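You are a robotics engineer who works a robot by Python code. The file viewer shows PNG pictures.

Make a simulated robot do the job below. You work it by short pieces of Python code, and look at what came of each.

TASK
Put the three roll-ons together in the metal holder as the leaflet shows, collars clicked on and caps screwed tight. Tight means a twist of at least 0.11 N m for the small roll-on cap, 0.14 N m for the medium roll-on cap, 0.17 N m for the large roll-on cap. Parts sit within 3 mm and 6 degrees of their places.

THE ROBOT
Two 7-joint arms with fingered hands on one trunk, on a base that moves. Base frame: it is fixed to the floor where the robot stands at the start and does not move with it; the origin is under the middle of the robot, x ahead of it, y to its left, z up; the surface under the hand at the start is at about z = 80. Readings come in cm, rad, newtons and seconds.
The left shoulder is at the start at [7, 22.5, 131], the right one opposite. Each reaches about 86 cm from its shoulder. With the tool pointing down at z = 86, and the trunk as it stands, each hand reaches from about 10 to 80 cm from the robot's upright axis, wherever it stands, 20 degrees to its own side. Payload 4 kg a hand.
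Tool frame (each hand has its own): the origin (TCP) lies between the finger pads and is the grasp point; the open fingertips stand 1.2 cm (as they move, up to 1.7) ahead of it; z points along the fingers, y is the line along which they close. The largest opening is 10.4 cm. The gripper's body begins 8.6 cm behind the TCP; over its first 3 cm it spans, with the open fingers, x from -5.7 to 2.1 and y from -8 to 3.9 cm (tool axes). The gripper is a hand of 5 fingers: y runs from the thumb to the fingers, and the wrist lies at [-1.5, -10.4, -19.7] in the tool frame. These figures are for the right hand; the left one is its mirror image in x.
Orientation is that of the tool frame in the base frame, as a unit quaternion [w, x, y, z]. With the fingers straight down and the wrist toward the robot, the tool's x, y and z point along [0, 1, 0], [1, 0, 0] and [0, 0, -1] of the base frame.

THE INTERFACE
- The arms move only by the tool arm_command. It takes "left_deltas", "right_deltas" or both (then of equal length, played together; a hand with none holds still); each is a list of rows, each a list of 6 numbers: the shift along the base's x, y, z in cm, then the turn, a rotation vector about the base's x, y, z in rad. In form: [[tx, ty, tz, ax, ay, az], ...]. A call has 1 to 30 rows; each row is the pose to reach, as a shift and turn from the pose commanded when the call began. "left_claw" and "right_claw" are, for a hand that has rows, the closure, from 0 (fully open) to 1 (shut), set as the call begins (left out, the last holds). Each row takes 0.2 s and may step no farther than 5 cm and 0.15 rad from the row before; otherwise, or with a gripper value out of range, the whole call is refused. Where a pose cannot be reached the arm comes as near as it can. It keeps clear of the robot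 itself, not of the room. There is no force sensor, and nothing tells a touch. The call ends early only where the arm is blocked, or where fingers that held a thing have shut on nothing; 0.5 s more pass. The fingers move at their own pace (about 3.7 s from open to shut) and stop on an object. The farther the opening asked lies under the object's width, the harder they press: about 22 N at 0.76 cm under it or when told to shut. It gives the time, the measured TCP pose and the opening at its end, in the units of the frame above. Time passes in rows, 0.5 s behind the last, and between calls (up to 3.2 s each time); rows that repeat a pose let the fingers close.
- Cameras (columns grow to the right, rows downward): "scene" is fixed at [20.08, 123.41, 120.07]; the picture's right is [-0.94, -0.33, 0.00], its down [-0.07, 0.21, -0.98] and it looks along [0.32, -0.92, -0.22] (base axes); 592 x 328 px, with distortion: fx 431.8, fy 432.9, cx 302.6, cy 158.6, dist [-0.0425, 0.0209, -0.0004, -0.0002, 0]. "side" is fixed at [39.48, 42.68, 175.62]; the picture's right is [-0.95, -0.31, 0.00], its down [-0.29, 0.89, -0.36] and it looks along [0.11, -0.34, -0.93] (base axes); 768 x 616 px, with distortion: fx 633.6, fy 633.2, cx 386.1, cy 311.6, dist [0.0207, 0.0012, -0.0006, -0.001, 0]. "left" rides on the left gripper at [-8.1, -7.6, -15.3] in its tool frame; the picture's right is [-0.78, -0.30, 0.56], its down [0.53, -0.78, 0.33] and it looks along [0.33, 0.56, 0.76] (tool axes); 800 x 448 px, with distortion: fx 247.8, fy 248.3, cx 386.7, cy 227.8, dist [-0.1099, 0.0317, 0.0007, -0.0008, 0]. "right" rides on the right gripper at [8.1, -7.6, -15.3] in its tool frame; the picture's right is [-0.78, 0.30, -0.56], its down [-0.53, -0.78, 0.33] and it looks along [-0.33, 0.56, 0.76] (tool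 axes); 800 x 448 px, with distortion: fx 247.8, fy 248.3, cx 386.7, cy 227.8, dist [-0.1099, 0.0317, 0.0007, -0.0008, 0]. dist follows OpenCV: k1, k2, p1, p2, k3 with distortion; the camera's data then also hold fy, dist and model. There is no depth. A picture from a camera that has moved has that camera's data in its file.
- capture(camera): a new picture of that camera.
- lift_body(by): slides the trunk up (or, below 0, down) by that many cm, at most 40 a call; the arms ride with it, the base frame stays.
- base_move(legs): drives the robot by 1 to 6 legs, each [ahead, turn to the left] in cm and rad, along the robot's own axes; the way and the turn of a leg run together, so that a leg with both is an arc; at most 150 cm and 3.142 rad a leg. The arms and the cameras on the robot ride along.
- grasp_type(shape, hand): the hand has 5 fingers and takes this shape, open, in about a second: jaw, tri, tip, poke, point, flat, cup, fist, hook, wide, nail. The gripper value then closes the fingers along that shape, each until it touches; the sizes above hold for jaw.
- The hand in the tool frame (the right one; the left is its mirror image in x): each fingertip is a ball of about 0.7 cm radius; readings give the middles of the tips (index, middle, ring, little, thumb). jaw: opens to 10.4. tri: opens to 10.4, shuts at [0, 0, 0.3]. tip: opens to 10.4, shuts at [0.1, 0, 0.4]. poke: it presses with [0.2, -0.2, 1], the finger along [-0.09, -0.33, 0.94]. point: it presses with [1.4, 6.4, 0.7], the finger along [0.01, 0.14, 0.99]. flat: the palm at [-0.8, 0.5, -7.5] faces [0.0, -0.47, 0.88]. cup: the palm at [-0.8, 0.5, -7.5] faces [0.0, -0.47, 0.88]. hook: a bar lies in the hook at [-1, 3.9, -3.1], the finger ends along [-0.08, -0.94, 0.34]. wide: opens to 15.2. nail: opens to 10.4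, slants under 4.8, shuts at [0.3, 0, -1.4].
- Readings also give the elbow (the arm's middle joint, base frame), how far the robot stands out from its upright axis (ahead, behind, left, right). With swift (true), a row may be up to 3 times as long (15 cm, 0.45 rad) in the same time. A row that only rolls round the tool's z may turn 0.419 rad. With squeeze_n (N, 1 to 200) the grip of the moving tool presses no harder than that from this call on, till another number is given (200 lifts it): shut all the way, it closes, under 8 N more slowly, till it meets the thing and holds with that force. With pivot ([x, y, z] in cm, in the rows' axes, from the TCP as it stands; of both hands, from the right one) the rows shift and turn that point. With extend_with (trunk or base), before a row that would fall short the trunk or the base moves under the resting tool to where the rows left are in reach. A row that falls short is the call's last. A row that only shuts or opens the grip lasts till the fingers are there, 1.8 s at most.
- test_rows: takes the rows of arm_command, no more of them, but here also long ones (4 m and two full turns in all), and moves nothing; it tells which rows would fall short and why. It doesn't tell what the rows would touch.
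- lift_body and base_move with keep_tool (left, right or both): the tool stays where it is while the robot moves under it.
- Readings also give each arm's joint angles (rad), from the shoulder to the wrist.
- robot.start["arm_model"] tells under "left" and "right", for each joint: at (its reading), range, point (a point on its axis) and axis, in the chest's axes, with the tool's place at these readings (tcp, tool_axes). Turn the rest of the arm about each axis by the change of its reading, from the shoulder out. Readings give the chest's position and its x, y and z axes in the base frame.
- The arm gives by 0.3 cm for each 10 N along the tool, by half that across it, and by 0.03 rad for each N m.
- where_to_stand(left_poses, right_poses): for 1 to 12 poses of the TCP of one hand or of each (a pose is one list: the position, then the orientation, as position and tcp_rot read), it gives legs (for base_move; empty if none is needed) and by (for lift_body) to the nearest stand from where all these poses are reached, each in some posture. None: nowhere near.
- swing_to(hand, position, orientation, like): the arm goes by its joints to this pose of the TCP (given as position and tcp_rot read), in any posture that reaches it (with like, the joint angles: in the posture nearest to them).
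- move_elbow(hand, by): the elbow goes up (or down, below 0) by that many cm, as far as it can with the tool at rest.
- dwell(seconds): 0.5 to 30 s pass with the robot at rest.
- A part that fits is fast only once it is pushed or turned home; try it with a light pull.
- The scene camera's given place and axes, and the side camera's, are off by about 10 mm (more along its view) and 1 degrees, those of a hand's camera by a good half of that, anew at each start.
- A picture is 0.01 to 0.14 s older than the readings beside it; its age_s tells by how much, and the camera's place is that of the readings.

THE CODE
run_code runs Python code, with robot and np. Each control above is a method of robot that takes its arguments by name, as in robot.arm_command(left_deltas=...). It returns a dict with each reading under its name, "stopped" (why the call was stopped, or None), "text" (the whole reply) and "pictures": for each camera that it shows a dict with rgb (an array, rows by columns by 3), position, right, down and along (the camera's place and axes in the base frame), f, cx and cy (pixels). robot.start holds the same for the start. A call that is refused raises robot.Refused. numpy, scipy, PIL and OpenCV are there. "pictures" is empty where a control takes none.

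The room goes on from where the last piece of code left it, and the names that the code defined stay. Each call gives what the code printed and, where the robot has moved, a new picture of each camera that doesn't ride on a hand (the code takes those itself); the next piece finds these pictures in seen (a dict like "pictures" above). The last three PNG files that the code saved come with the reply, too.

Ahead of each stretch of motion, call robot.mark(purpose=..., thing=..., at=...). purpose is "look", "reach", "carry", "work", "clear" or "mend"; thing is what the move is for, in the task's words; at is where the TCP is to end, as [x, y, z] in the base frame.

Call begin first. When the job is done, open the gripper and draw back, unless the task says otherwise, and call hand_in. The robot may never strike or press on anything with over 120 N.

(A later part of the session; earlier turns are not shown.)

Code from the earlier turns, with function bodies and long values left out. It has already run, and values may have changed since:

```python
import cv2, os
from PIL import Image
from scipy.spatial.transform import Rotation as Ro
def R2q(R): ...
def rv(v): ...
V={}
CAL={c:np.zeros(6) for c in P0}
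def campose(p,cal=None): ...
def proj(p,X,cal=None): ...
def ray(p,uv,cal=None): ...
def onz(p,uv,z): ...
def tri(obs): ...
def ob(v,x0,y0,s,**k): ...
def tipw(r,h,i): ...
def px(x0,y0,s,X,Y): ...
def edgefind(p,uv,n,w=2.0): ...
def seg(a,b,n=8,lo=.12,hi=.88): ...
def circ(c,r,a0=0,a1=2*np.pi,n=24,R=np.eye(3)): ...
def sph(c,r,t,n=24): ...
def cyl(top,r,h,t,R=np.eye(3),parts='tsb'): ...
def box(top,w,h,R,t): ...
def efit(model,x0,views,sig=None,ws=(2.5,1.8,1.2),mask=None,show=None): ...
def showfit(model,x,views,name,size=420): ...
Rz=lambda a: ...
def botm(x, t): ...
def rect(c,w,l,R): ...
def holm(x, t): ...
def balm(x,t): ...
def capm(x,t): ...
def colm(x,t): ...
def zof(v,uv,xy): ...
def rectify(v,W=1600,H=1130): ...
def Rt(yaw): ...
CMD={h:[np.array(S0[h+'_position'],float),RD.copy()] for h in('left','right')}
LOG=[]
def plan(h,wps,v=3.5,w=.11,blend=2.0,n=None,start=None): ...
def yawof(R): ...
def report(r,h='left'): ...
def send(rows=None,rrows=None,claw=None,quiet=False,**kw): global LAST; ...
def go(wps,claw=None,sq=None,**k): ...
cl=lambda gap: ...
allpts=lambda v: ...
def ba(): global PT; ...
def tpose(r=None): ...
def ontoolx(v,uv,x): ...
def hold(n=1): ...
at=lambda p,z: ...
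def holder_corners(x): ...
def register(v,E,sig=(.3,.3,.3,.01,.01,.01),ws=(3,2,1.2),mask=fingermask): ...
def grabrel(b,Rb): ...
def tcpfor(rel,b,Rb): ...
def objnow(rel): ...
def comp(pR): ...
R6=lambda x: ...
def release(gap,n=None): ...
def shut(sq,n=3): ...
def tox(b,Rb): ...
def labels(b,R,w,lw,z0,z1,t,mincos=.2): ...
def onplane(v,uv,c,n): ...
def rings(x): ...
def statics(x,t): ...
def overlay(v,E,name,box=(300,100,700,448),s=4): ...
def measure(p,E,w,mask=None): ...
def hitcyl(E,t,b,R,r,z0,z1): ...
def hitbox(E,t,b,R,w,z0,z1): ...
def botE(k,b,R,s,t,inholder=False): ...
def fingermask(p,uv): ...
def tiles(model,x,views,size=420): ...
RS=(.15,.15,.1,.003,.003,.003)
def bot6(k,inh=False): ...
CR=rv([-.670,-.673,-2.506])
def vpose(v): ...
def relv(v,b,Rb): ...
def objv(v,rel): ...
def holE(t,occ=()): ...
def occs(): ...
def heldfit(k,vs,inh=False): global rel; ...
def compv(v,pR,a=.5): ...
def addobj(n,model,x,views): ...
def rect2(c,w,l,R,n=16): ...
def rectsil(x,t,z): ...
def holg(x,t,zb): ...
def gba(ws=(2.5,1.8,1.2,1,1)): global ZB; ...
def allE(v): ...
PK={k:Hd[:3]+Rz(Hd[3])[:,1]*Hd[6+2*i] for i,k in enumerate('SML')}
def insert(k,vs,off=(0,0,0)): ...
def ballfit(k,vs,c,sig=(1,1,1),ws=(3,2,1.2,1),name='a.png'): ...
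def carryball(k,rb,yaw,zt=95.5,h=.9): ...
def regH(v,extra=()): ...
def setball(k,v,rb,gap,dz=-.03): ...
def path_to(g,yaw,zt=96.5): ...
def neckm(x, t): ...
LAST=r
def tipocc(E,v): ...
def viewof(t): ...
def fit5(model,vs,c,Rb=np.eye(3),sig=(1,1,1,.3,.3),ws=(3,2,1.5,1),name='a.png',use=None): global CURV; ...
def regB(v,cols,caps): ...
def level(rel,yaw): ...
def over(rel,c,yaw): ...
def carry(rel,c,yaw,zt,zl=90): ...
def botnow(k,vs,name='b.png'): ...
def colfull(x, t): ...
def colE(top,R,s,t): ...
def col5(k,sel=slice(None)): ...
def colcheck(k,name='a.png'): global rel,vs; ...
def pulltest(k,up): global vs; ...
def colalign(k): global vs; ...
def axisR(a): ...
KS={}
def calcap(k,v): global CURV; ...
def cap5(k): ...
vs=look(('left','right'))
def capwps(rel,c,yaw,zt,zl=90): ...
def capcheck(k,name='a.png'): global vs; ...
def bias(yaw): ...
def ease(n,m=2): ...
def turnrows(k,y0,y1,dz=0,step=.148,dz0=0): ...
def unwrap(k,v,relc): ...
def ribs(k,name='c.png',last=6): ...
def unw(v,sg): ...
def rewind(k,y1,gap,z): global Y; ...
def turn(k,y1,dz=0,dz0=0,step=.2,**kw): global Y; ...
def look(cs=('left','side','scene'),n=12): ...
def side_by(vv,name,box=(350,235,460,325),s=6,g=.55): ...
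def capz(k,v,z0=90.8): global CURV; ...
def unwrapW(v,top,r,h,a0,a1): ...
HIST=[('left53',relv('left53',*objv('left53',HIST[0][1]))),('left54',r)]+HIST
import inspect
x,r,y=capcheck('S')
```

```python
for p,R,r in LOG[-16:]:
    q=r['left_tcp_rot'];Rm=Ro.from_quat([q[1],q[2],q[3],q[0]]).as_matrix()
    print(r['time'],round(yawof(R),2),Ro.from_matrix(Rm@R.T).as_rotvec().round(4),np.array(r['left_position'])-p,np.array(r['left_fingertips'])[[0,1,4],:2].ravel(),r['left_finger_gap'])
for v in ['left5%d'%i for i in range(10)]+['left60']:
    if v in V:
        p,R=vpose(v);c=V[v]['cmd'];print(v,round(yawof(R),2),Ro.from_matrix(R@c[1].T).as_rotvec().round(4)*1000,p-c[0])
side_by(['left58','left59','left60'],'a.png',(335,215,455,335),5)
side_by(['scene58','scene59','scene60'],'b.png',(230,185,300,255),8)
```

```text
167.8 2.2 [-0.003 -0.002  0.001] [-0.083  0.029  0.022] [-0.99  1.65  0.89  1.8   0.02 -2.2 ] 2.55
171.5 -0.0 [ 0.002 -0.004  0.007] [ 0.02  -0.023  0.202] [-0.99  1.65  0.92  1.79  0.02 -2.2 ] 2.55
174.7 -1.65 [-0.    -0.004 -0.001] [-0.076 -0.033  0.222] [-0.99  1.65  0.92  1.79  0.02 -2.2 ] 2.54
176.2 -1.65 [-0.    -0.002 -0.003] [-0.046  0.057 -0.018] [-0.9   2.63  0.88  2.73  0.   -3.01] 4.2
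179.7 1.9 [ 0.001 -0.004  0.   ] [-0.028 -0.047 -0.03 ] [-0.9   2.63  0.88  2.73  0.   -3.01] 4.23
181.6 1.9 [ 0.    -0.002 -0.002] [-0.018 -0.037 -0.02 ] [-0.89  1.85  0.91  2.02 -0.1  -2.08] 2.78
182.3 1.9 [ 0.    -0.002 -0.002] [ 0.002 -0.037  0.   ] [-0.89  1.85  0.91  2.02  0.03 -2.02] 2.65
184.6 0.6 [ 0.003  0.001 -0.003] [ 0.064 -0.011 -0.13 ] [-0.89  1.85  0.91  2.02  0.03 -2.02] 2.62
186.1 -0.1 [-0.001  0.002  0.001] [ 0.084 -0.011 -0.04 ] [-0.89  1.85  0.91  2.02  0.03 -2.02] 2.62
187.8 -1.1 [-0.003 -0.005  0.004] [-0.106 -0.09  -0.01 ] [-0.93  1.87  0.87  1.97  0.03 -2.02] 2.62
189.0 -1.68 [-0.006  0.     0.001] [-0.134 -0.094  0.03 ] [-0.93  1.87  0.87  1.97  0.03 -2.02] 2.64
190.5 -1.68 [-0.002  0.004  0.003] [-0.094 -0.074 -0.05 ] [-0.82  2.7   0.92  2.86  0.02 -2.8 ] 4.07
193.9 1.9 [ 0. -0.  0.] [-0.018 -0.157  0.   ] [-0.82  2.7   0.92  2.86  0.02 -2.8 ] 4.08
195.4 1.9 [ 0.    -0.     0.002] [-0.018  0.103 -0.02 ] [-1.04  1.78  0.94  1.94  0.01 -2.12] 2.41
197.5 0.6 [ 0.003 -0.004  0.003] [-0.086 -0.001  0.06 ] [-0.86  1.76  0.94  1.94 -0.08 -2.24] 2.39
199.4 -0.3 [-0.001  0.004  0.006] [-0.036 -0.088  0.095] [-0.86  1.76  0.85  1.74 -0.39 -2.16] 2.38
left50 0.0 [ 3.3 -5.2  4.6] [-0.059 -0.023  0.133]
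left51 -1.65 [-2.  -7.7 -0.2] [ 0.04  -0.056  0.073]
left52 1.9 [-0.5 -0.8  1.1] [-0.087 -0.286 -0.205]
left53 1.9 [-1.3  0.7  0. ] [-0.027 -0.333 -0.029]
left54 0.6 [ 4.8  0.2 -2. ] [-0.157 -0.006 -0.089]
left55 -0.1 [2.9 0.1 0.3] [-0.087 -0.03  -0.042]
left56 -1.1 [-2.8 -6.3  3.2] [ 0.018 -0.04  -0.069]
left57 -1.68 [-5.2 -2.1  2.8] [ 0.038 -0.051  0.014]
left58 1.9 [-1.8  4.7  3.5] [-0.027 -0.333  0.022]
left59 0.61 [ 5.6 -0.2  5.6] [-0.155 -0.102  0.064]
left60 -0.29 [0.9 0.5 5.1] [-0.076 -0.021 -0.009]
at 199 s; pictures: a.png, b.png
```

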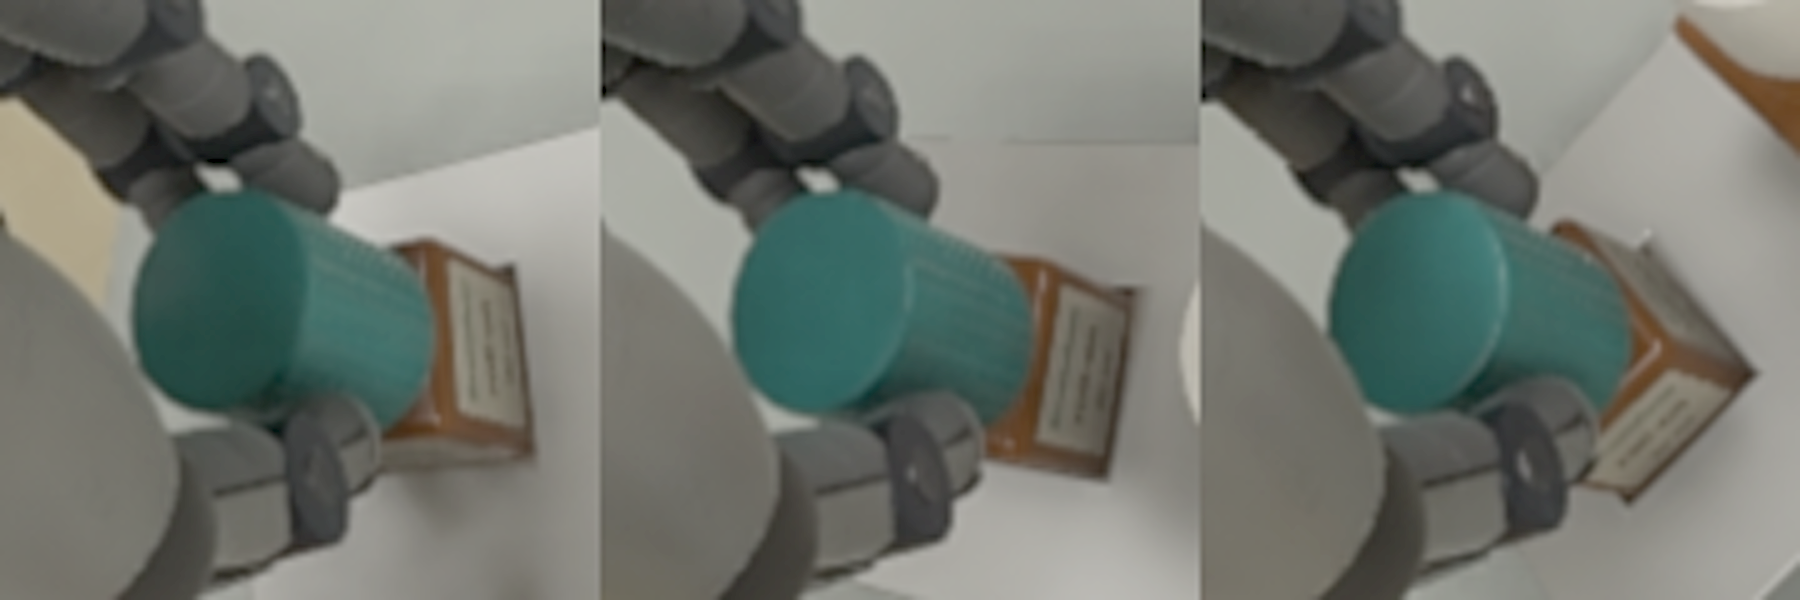

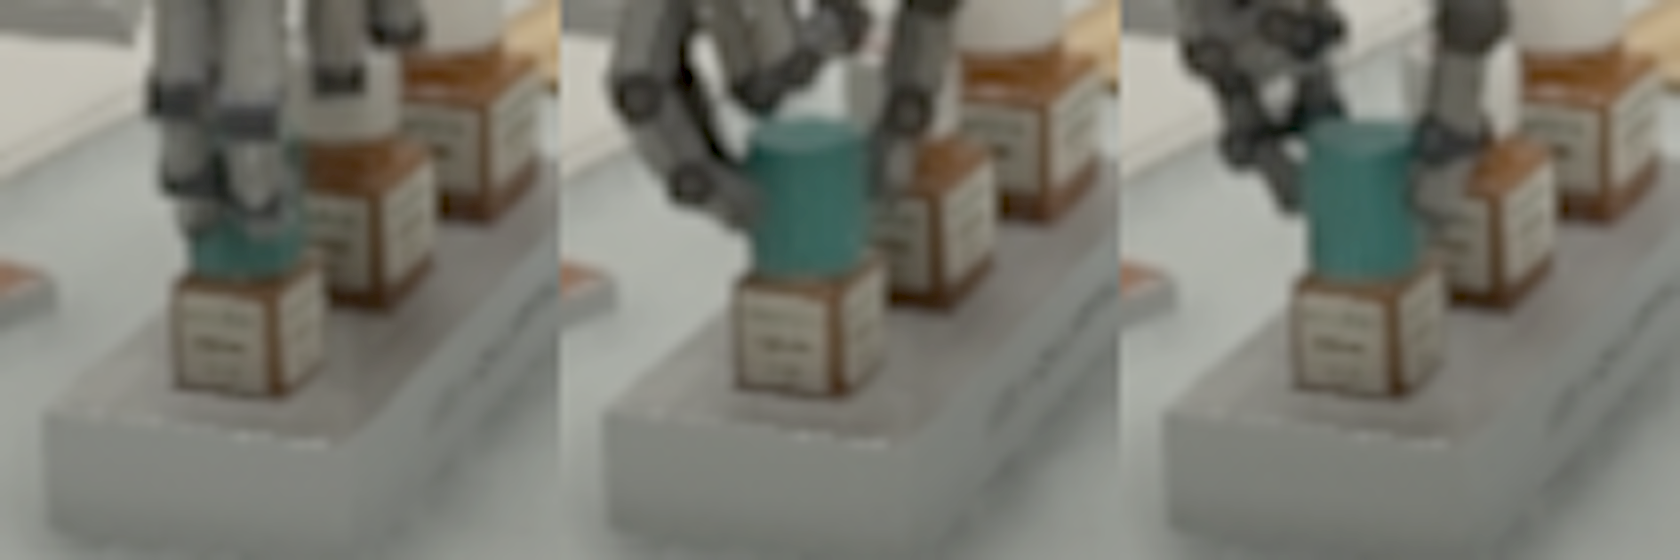

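```python
turn('S',-.75,dz=0,step=.15)
x,r,y=capcheck('S');HIST.append((vs[0],HIST[-1][1]));print(capz('S',vs[1],90.6));ribs('S')
p,R=vpose(vs[0]);print(Ro.from_matrix(R@CMD['left'][1].T).as_rotvec()*1000)
side_by(['left59','left60',vs[0]],'a.png',(335,215,455,335),5)
side_by(['scene59','scene60',vs[1]],'c.png',(230,185,300,255),8)
```

```text
t 200.8 stop None pos [58.12, 41.32, 89.47] err [ 0.02  -0.2    0.055] rerr [-0.004 -0.002  0.004] gap 2.46
['left61', 'scene61', 'side61']
reg (array([-0.019,  0.043,  0.167, -0.   , -0.   ,  0.005]), np.float64(0.06962408990256375))
fit [58.084 41.476 90.623 -0.008  0.006] 0.15 in tool [ 0.135 -0.031 -1.324] axis [ 0.015  0.001 -1.   ]
off axis [0.004 0.046] hand-cmd [-0.078 -0.16  -0.116]
[[-0.96, 1.57, 0.42], [0.94, 1.85, 0.35], [2.47, -0.31, -6.54], [3.69, -0.49, -7.08], [-0.09, -2.14, 0.26]]
bottle S [58.106 41.422 81.309 -0.001  0.    -0.043] 0.23 moved [ 0.016  0.004 -0.091]
(array([58.282, 90.513]), 0.38)
[ 2.946 -5.146  4.652]
at 201 s; pictures: scene, side, b.png, a.png, c.png
```

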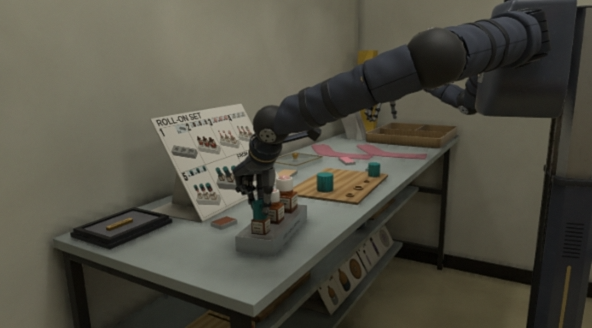

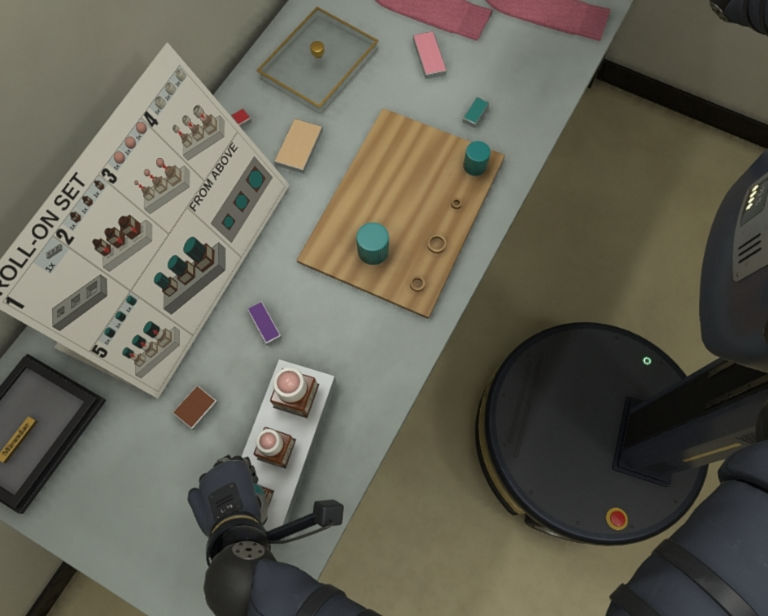

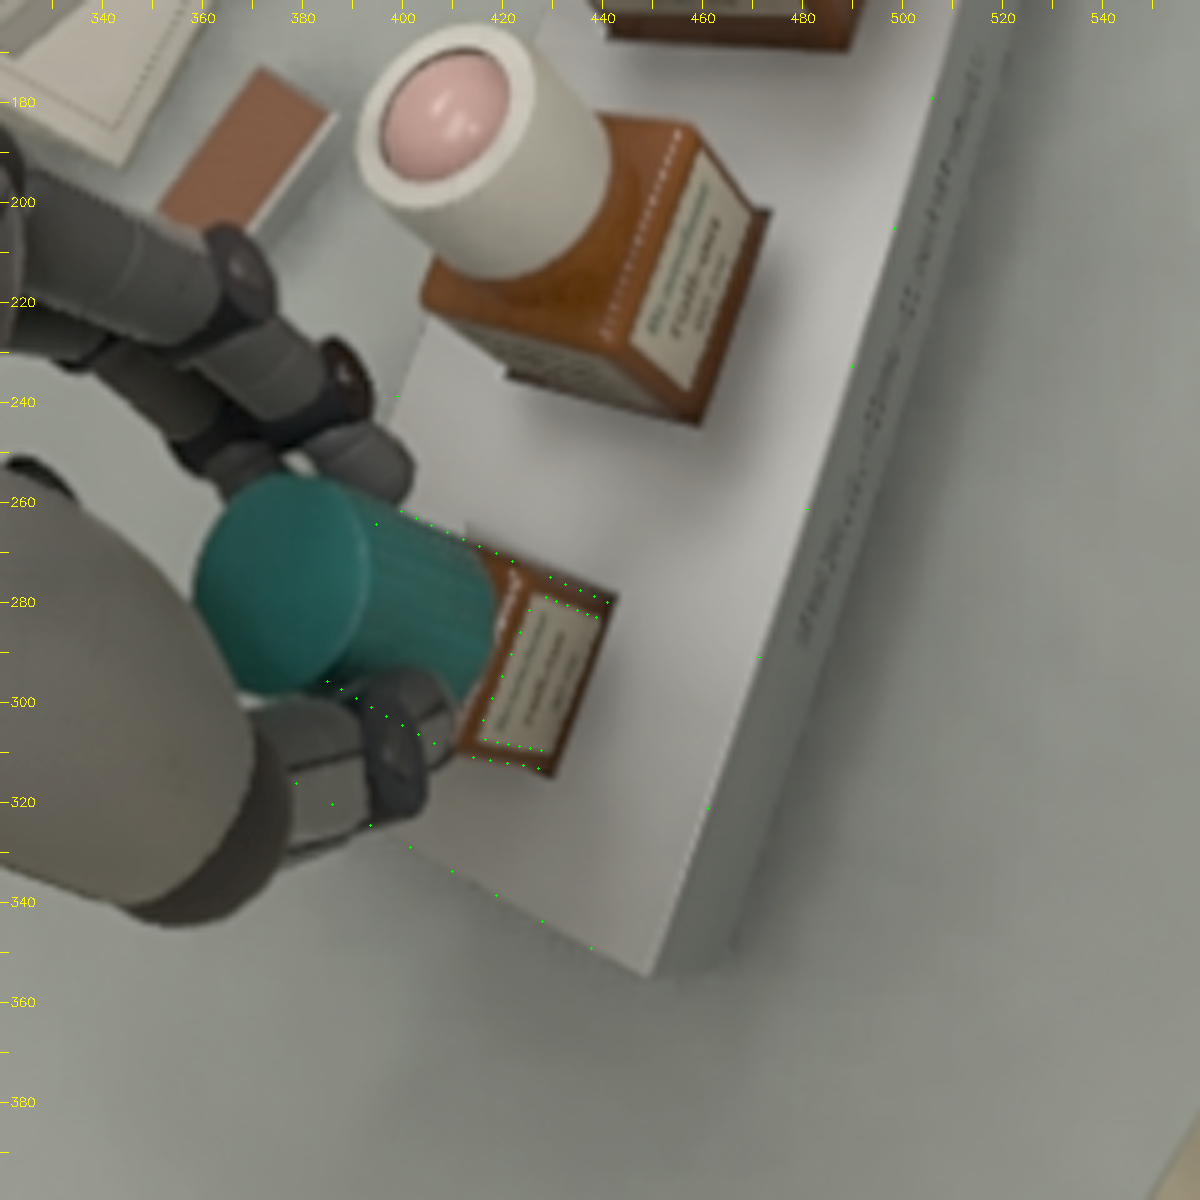

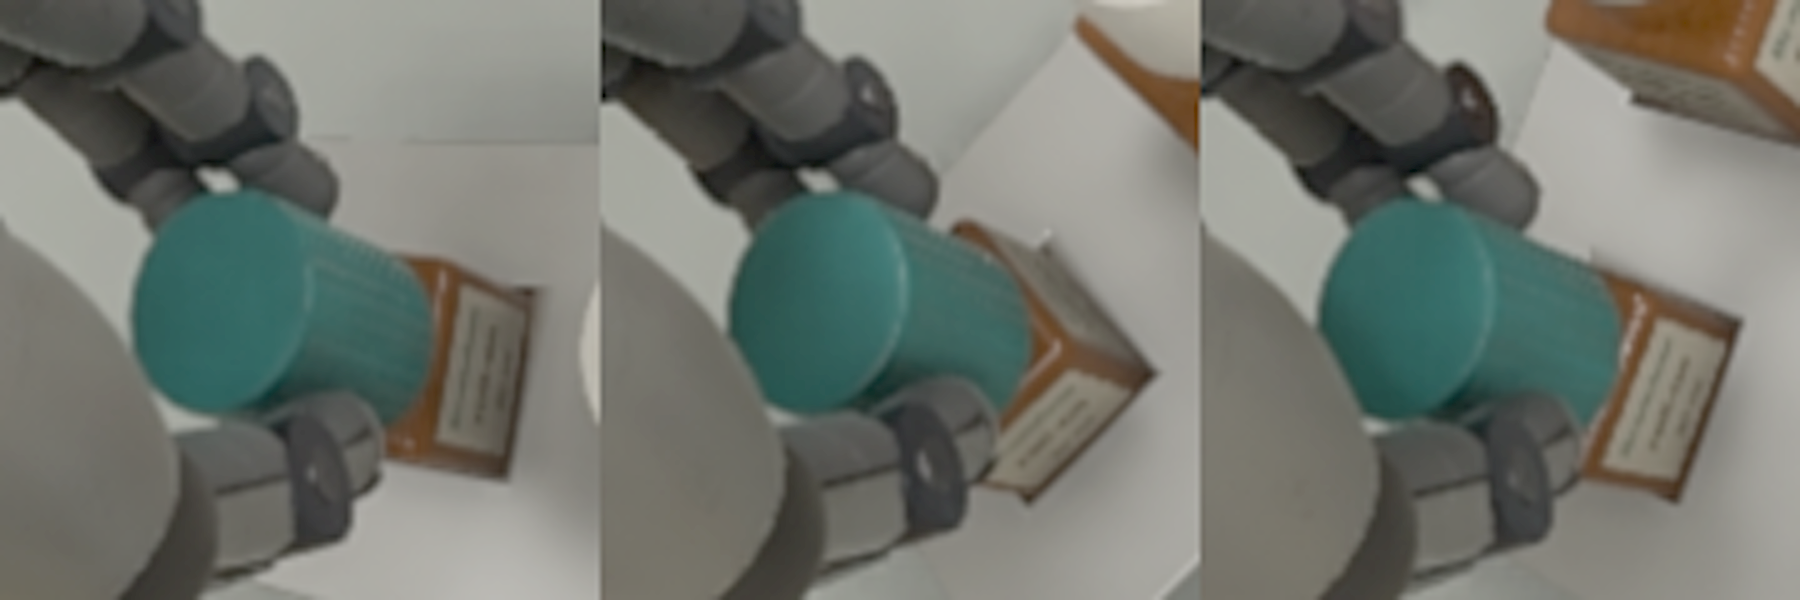

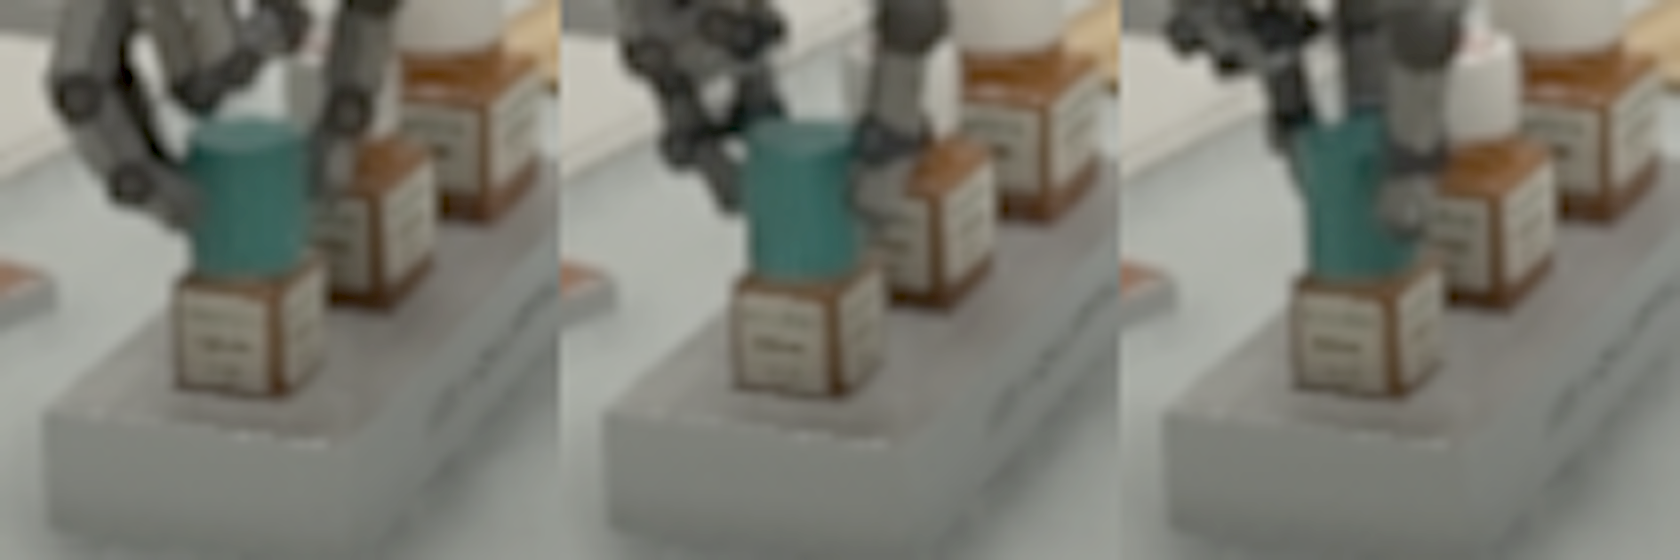

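```python
def caprel(k,v,z):
    global CURV
    CURV=[v];x,e=efit(cap5(k),[*PK[k][:2],z,0,0],[v],sig=[1,1,.02,.003,.003],ws=(2.5,1.5,1),mask=fingermask)
    return relv(v,x[:3],rv([x[3],x[4],0])),x,e
ims=[];import matplotlib;matplotlib.use('Agg') if False else None
```

```text
Traceback (most recent call last):
  File "code76", line 5, in <module>
    ims=[];import matplotlib;matplotlib.use('Agg') if False else None
           ^^^^^^^^^^^^^^^^^
ModuleNotFoundError: No module named 'matplotlib'
at 201 s; pictures: none, as the robot has not moved
```

```python
def unwrap2(k,v,relc,a0=-190,a1=-90,z0=.5,z1=None):
    p,R=vpose(v);a=np.radians(np.arange(a0,a1,.25));z=np.linspace(z0,z1 or KS[k][1]-.2,60);A,Z=np.meshgrid(a,z)
    Q=relc[0]+Z[...,None]*-relc[1][:,2]+(KS[k][0]-.02)*np.stack([np.cos(A),np.sin(A),0*A],-1);uv=proj(V[v],p+Q@R.T).astype(np.float32)
    im=cv2.remap(V[v]['rgb'].astype(np.float32),uv[...,0],uv[...,1],cv2.INTER_CUBIC).sum(-1);im=im/cv2.GaussianBlur(im,(0,0),sigmaX=24,sigmaY=1)-1
    return im
ims=[]
for v,z in [('left54',90.8),('left55',90.8),('left56',90.75),('left57',90.72),('left58',90.72),('left59',90.61),('left60',90.55),('left61',90.55)]:
    rr,x,e=caprel('S',v,z);print(v,rr[0],x,e)
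    im=unwrap2('S',v,rr);ims.append(np.clip(128+2500*cv2.GaussianBlur(im,(0,0),sigmaX=1,sigmaY=4),0,255).astype(np.uint8))
Image.fromarray(cv2.resize(np.vstack([np.vstack([i,0*i[:2]]) for i in ims]),None,fx=3,fy=2.2)).save('a.png')
def sharp(v,box=(345,240,435,320),s=8):
    im=V[v]['rgb'][box[1]:box[3],box[0]:box[2]].astype(np.float32).sum(-1);im=im/cv2.GaussianBlur(im,(0,0),1.5)-1
    return cv2.resize(np.clip(128+2000*im,0,255).astype(np.uint8),None,fx=s,fy=s,interpolation=cv2.INTER_CUBIC)
Image.fromarray(np.hstack([sharp(v,s=7) for v in['left59','left60','left61']])).save('b.png')
```

```text
left54 [-0.074  0.168 -1.24 ] [58.22  41.543 90.821 -0.     0.001] 0.21
left55 [-0.08   0.139 -1.273] [58.169 41.363 90.8    0.001  0.001] 0.23
left56 [-0.088  0.107 -1.404] [58.075 41.369 90.755  0.     0.008] 0.24
left57 [-0.085  0.16  -1.367] [58.037 41.38  90.722  0.024  0.001] 0.13
left58 [ 0.015  0.139 -1.061] [58.136 41.463 90.732 -0.001 -0.018] 0.17
left59 [-0.048  0.08  -1.109] [58.134 41.419 90.623  0.001 -0.001] 0.21
left60 [-0.013  0.096 -1.147] [58.129 41.436 90.553 -0.001 -0.001] 0.29
left61 [ 0.169  0.022 -1.25 ] [58.146 41.464 90.55  -0.002  0.   ] 0.16
at 201 s; pictures: a.png, b.png
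```

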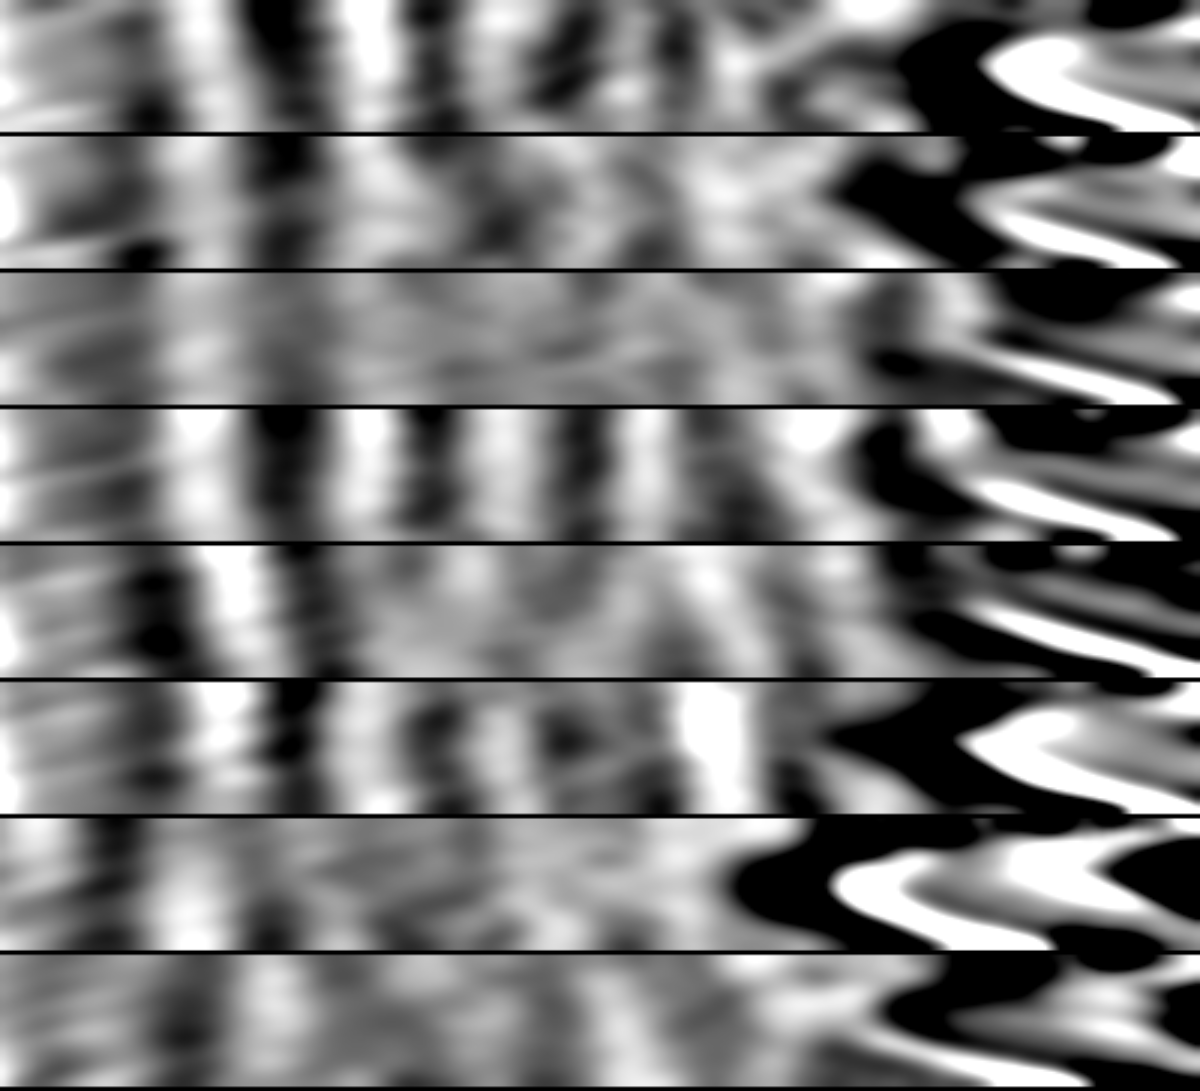

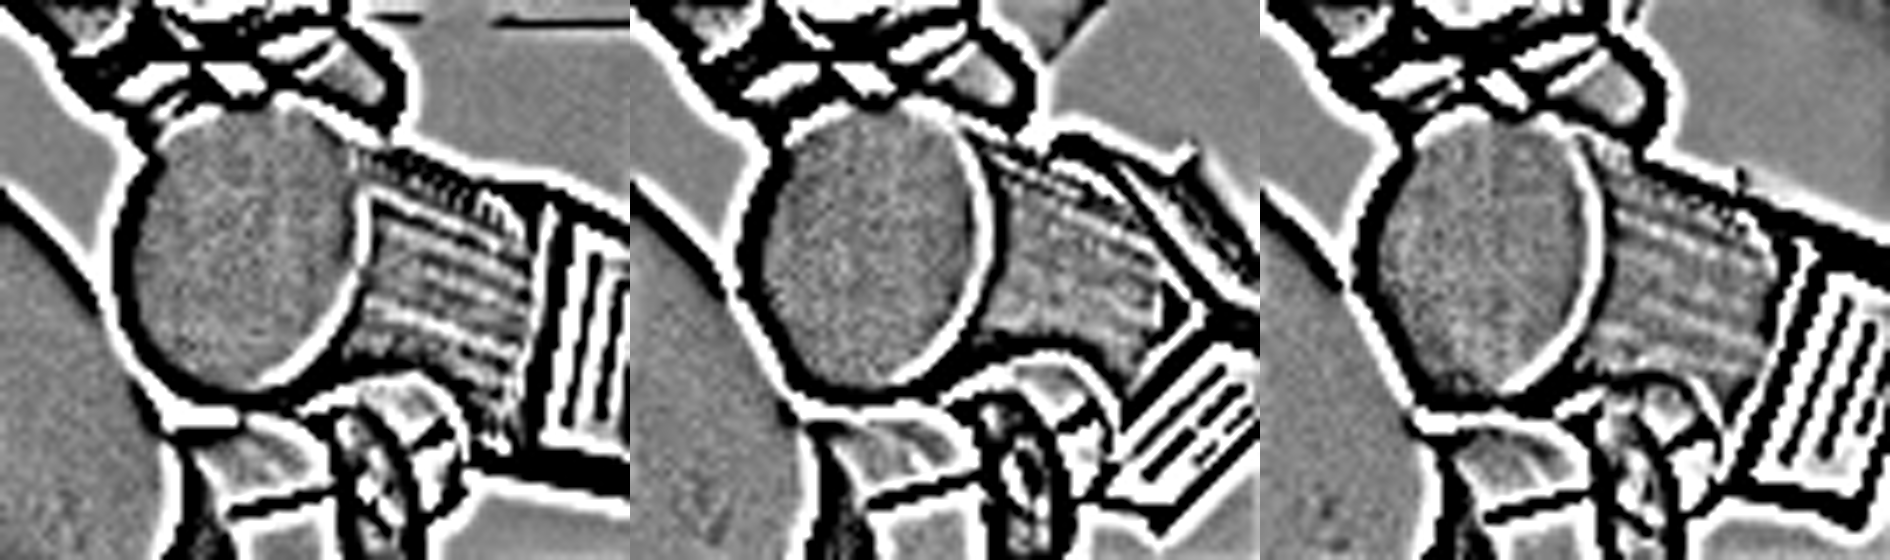

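```python
for i in range(48,62):
    v='left%d'%i
    if v in V:
        p,R=vpose(v);c=V[v]['cmd'];q=V[v]['r']['left_tcp_rot'];Rm=Ro.from_quat([q[1],q[2],q[3],q[0]]).as_matrix()
        print(v,round(yawof(R),2),(Ro.from_matrix(R@c[1].T).as_rotvec()*1000).round(1),(Ro.from_matrix(Rm@c[1].T).as_rotvec()*1000).round(1),V[v].get('d'),V[v]['r']['left_joint angles'])
```

```text
left48 2.2 [-4.9  3.5  2. ] [-0. -0.  1.] [ 0.01   0.226 -0.007 -0.001  0.001  0.002] [1.408, 0.648, -1.674, 1.005, 1.22, -1.876, 2.552]
left49 2.2 [-6.8  0.3  3.8] [-2.9 -1.7  0.9] [-0.04   0.127  0.002 -0.001 -0.     0.001] [1.351, 0.604, -1.677, 0.915, 1.194, -1.827, 2.527]
left50 0.0 [ 3.3 -5.2  4.6] [ 2.1 -4.3  7.4] [ 0.005  0.067  0.032  0.001 -0.     0.001] [1.51, 1.176, -1.99, 1.585, 1.005, -0.536, 0.806]
left51 -1.65 [-2.  -7.7 -0.2] [-0.2 -3.9 -1.1] [-0.026  0.048  0.087 -0.001  0.001  0.001] [1.293, 0.73, -1.607, 0.494, 2.297, -1.534, -2.007]
left52 1.9 [-0.5 -0.8  1.1] [ 0.7 -3.9  0.4] [ 0.057  0.178 -0.008 -0.001  0.001  0.001] [1.36, 0.703, -1.716, 1.143, 1.091, -1.721, 2.396]
left53 1.9 [-1.3  0.7  0. ] [ 0.3 -2.  -1.9] [ 0.024  0.153 -0.15  -0.001  0.     0.002] [1.36, 0.703, -1.714, 1.141, 1.091, -1.721, 2.395]
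left54 0.6 [ 4.8  0.2 -2. ] [ 2.7  0.8 -3. ] [-0.058 -0.028 -0.035 -0.    -0.    -0.   ] [1.44, 1.08, -1.88, 1.634, 0.752, -1.007, 1.532]
left55 -0.1 [2.9 0.1 0.3] [-1.3  1.5  0.9] [-0.018 -0.01  -0.018  0.001  0.     0.003] [1.557, 1.168, -2.042, 1.541, 1.223, -0.485, 0.538]
left56 -1.1 [-2.8 -6.3  3.2] [-3.  -4.8  3.6] [-0.018  0.005  0.097 -0.     0.     0.002] [1.299, 1.012, -1.662, 1.009, 2.313, -1.012, -1.417]
left57 -1.68 [-5.2 -2.1  2.8] [-6.   0.3  1.2] [-0.062  0.087  0.12  -0.002 -0.     0.   ] [1.29, 0.709, -1.595, 0.464, 2.265, -1.553, -2.026]
left58 1.9 [-1.8  4.7  3.5] [ 0.  -0.   2.4] [-0.142 -0.005 -0.094 -0.    -0.001  0.002] [1.351, 0.7, -1.702, 1.134, 1.084, -1.726, 2.391]
left59 0.61 [ 5.6 -0.2  5.6] [ 2.6 -3.6  3.2] [-0.035  0.013 -0.022 -0.    -0.     0.   ] [1.424, 1.079, -1.864, 1.63, 0.749, -1.014, 1.536]
left60 -0.29 [0.9 0.5 5.1] [-0.8  4.4  6.2] [ 0.097  0.056  0.028  0.001 -0.     0.002] [1.529, 1.164, -2.012, 1.464, 1.613, -0.447, -0.003]
left61 -0.75 [ 2.9 -5.1  4.7] [-3.7 -1.6  4.5] [-0.019  0.043  0.167 -0.    -0.     0.005] [1.328, 1.119, -1.726, 1.244, 2.152, -0.712, -0.958]
at 201 s; pictures: none, as the robot has not moved
```

```python
def truelag(v):
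    p=V[v];t,R=campose(p);d=CAL['left'];R0=R@rv(d[3:]).T;Rt_=R0@CR.T
    return (Ro.from_matrix(Rt_@p['cmd'][1].T).as_rotvec()*1000).round(1)
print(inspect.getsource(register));print(RS)
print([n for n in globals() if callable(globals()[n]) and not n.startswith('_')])
for v in [n for n in V if n.startswith('left') and 'cmd' in V[n] and 'd' in V[n]]:
    p,R=vpose(v);print(v,p.round(1),round(yawof(R),2),truelag(v))
```

```text
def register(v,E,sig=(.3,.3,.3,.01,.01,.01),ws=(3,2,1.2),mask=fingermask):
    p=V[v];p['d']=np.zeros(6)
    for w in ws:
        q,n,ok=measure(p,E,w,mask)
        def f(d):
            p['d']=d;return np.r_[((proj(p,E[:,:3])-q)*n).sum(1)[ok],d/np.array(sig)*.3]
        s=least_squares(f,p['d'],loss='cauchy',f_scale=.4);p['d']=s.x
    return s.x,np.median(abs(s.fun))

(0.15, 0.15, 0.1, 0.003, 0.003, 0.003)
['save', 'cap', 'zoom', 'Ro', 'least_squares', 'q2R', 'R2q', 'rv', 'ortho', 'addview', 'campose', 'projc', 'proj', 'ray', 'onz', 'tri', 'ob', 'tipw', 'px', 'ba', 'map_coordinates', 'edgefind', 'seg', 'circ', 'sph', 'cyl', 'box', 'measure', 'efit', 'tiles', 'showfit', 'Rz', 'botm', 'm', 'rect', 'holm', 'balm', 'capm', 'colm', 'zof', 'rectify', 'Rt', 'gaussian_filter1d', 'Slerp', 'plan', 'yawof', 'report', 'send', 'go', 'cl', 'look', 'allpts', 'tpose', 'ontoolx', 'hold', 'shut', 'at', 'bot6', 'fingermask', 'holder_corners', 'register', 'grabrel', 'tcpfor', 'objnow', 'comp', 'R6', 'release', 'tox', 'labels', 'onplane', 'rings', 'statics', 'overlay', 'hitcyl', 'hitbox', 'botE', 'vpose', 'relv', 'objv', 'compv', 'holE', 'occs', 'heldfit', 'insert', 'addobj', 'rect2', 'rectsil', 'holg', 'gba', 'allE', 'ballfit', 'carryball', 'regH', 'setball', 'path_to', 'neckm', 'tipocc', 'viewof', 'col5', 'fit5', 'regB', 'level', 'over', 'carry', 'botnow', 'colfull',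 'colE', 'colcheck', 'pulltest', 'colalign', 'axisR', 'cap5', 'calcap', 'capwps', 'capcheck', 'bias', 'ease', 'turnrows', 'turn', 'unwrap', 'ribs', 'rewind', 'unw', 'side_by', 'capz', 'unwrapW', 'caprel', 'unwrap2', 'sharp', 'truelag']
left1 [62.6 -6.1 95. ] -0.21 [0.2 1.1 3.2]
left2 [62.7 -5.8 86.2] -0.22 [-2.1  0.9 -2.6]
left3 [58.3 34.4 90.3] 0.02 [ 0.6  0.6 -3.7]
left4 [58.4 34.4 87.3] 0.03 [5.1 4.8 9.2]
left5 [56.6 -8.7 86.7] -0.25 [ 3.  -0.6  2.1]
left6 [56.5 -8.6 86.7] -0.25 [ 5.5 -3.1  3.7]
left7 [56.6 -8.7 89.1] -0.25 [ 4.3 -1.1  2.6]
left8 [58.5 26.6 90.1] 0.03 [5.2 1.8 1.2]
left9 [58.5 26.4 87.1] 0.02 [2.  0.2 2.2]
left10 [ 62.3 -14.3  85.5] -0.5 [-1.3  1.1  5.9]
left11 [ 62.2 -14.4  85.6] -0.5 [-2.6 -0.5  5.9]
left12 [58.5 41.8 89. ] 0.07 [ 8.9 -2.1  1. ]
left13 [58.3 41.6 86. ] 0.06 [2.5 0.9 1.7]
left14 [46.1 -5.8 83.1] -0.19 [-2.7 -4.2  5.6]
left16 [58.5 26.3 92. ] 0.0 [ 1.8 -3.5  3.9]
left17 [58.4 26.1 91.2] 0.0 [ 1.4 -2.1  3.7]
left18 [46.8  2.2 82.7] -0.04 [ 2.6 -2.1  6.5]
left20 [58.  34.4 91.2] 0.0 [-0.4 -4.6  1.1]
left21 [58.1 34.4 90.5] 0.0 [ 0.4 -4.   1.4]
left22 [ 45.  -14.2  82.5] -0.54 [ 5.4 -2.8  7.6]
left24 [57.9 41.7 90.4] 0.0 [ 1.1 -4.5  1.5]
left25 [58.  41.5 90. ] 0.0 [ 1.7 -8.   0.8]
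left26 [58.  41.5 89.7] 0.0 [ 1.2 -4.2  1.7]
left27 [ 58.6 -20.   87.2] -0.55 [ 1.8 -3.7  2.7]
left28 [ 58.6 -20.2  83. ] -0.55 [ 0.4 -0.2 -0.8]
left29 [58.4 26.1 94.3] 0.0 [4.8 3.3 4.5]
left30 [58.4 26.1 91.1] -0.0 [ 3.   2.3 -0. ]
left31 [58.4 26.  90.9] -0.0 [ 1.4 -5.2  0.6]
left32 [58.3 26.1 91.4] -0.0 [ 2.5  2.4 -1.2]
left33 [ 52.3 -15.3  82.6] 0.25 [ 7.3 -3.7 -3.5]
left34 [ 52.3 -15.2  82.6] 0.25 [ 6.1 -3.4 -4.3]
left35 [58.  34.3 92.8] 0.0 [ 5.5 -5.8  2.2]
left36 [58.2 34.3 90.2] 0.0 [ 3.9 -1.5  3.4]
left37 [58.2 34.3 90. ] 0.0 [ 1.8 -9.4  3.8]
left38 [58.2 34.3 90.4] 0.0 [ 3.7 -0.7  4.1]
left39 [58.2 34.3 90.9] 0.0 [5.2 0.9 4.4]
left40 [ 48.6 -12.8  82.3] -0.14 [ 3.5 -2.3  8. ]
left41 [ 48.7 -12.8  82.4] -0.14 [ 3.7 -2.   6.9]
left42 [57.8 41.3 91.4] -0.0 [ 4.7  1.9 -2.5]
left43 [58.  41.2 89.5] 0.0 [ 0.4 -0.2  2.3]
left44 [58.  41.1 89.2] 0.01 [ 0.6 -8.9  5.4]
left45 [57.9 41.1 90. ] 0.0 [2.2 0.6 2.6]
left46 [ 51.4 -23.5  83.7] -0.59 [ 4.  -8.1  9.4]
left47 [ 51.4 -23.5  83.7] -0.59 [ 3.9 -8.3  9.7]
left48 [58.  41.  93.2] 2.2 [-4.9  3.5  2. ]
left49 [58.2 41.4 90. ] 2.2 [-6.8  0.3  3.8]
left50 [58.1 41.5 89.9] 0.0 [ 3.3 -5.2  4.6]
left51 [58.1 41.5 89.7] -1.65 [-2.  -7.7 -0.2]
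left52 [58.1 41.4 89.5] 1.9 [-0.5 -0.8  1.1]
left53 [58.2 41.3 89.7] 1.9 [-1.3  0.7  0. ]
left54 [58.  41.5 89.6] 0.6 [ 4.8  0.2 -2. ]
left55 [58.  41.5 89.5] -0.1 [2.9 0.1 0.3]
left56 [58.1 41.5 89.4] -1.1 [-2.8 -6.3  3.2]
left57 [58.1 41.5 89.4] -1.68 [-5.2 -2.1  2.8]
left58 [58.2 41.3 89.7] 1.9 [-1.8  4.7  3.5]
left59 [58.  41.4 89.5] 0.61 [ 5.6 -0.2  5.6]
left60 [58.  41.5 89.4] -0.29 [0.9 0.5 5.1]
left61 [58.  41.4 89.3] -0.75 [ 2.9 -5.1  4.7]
at 201 s; pictures: none, as the robot has not moved
```

```python
turn('S',-1.08,dz=0,step=.11,claw=1,squeeze_n=18)
x,r,y=capcheck('S');print(truelag(vs[0]))
side_by(['left60','left61',vs[0]],'a.png',(335,215,455,335),5)
ims=[]
for v,z in [('left56',90.75),('left59',90.61),('left60',90.55),('left61',90.55),(vs[0],90.55)]:
    rr,x,e=caprel('S',v,z);print(v,rr[0],x,e)
    im=unwrap2('S',v,rr);ims.append(np.clip(128+2500*cv2.GaussianBlur(im,(0,0),sigmaX=1,sigmaY=4),0,255).astype(np.uint8))
Image.fromarray(cv2.resize(np.vstack([np.vstack([i,0*i[:2]]) for i in ims]),None,fx=3,fy=2.2)).save('c.png')
```

```text
t 202.3 stop None pos [57.84, 41.4, 89.49] err [-0.256 -0.139  0.075] rerr [-0.004 -0.001  0.008] gap 2.15
['left62', 'scene62', 'side62']
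reg (array([-0.044,  0.046, -0.007, -0.   , -0.   ,  0.001]), np.float64(0.08641692459558024))
fit [57.947 41.232 90.496  0.075  0.028] 0.4 in tool [ 0.03   0.194 -1.129] axis [-0.01   0.082 -0.997]
off axis [-0.133 -0.198] hand-cmd [-0.266 -0.153 -0.048]
[[-0.85, 1.31, 0.29], [0.81, 2.05, 0.37], [2.47, -0.31, -6.54], [3.69, -0.49, -7.08], [-0.23, -1.83, 0.27]]
bottle S [58.119 41.498 81.309 -0.001  0.    -0.015] 0.23 moved [ 0.029  0.079 -0.062]
[-1.9 -2.5  9.7]
left56 [-0.088  0.107 -1.404] [58.075 41.369 90.755  0.     0.008] 0.24
left59 [-0.048  0.08  -1.109] [58.134 41.419 90.623  0.001 -0.001] 0.21
left60 [-0.013  0.096 -1.147] [58.129 41.436 90.553 -0.001 -0.001] 0.29
left61 [ 0.169  0.022 -1.25 ] [58.146 41.464 90.55  -0.002  0.   ] 0.16
left62 [ 0.202  0.188 -1.182] [58.094 41.321 90.549  0.001 -0.   ] 0.47
at 202 s; pictures: scene, side, b.png, a.png, c.png
```

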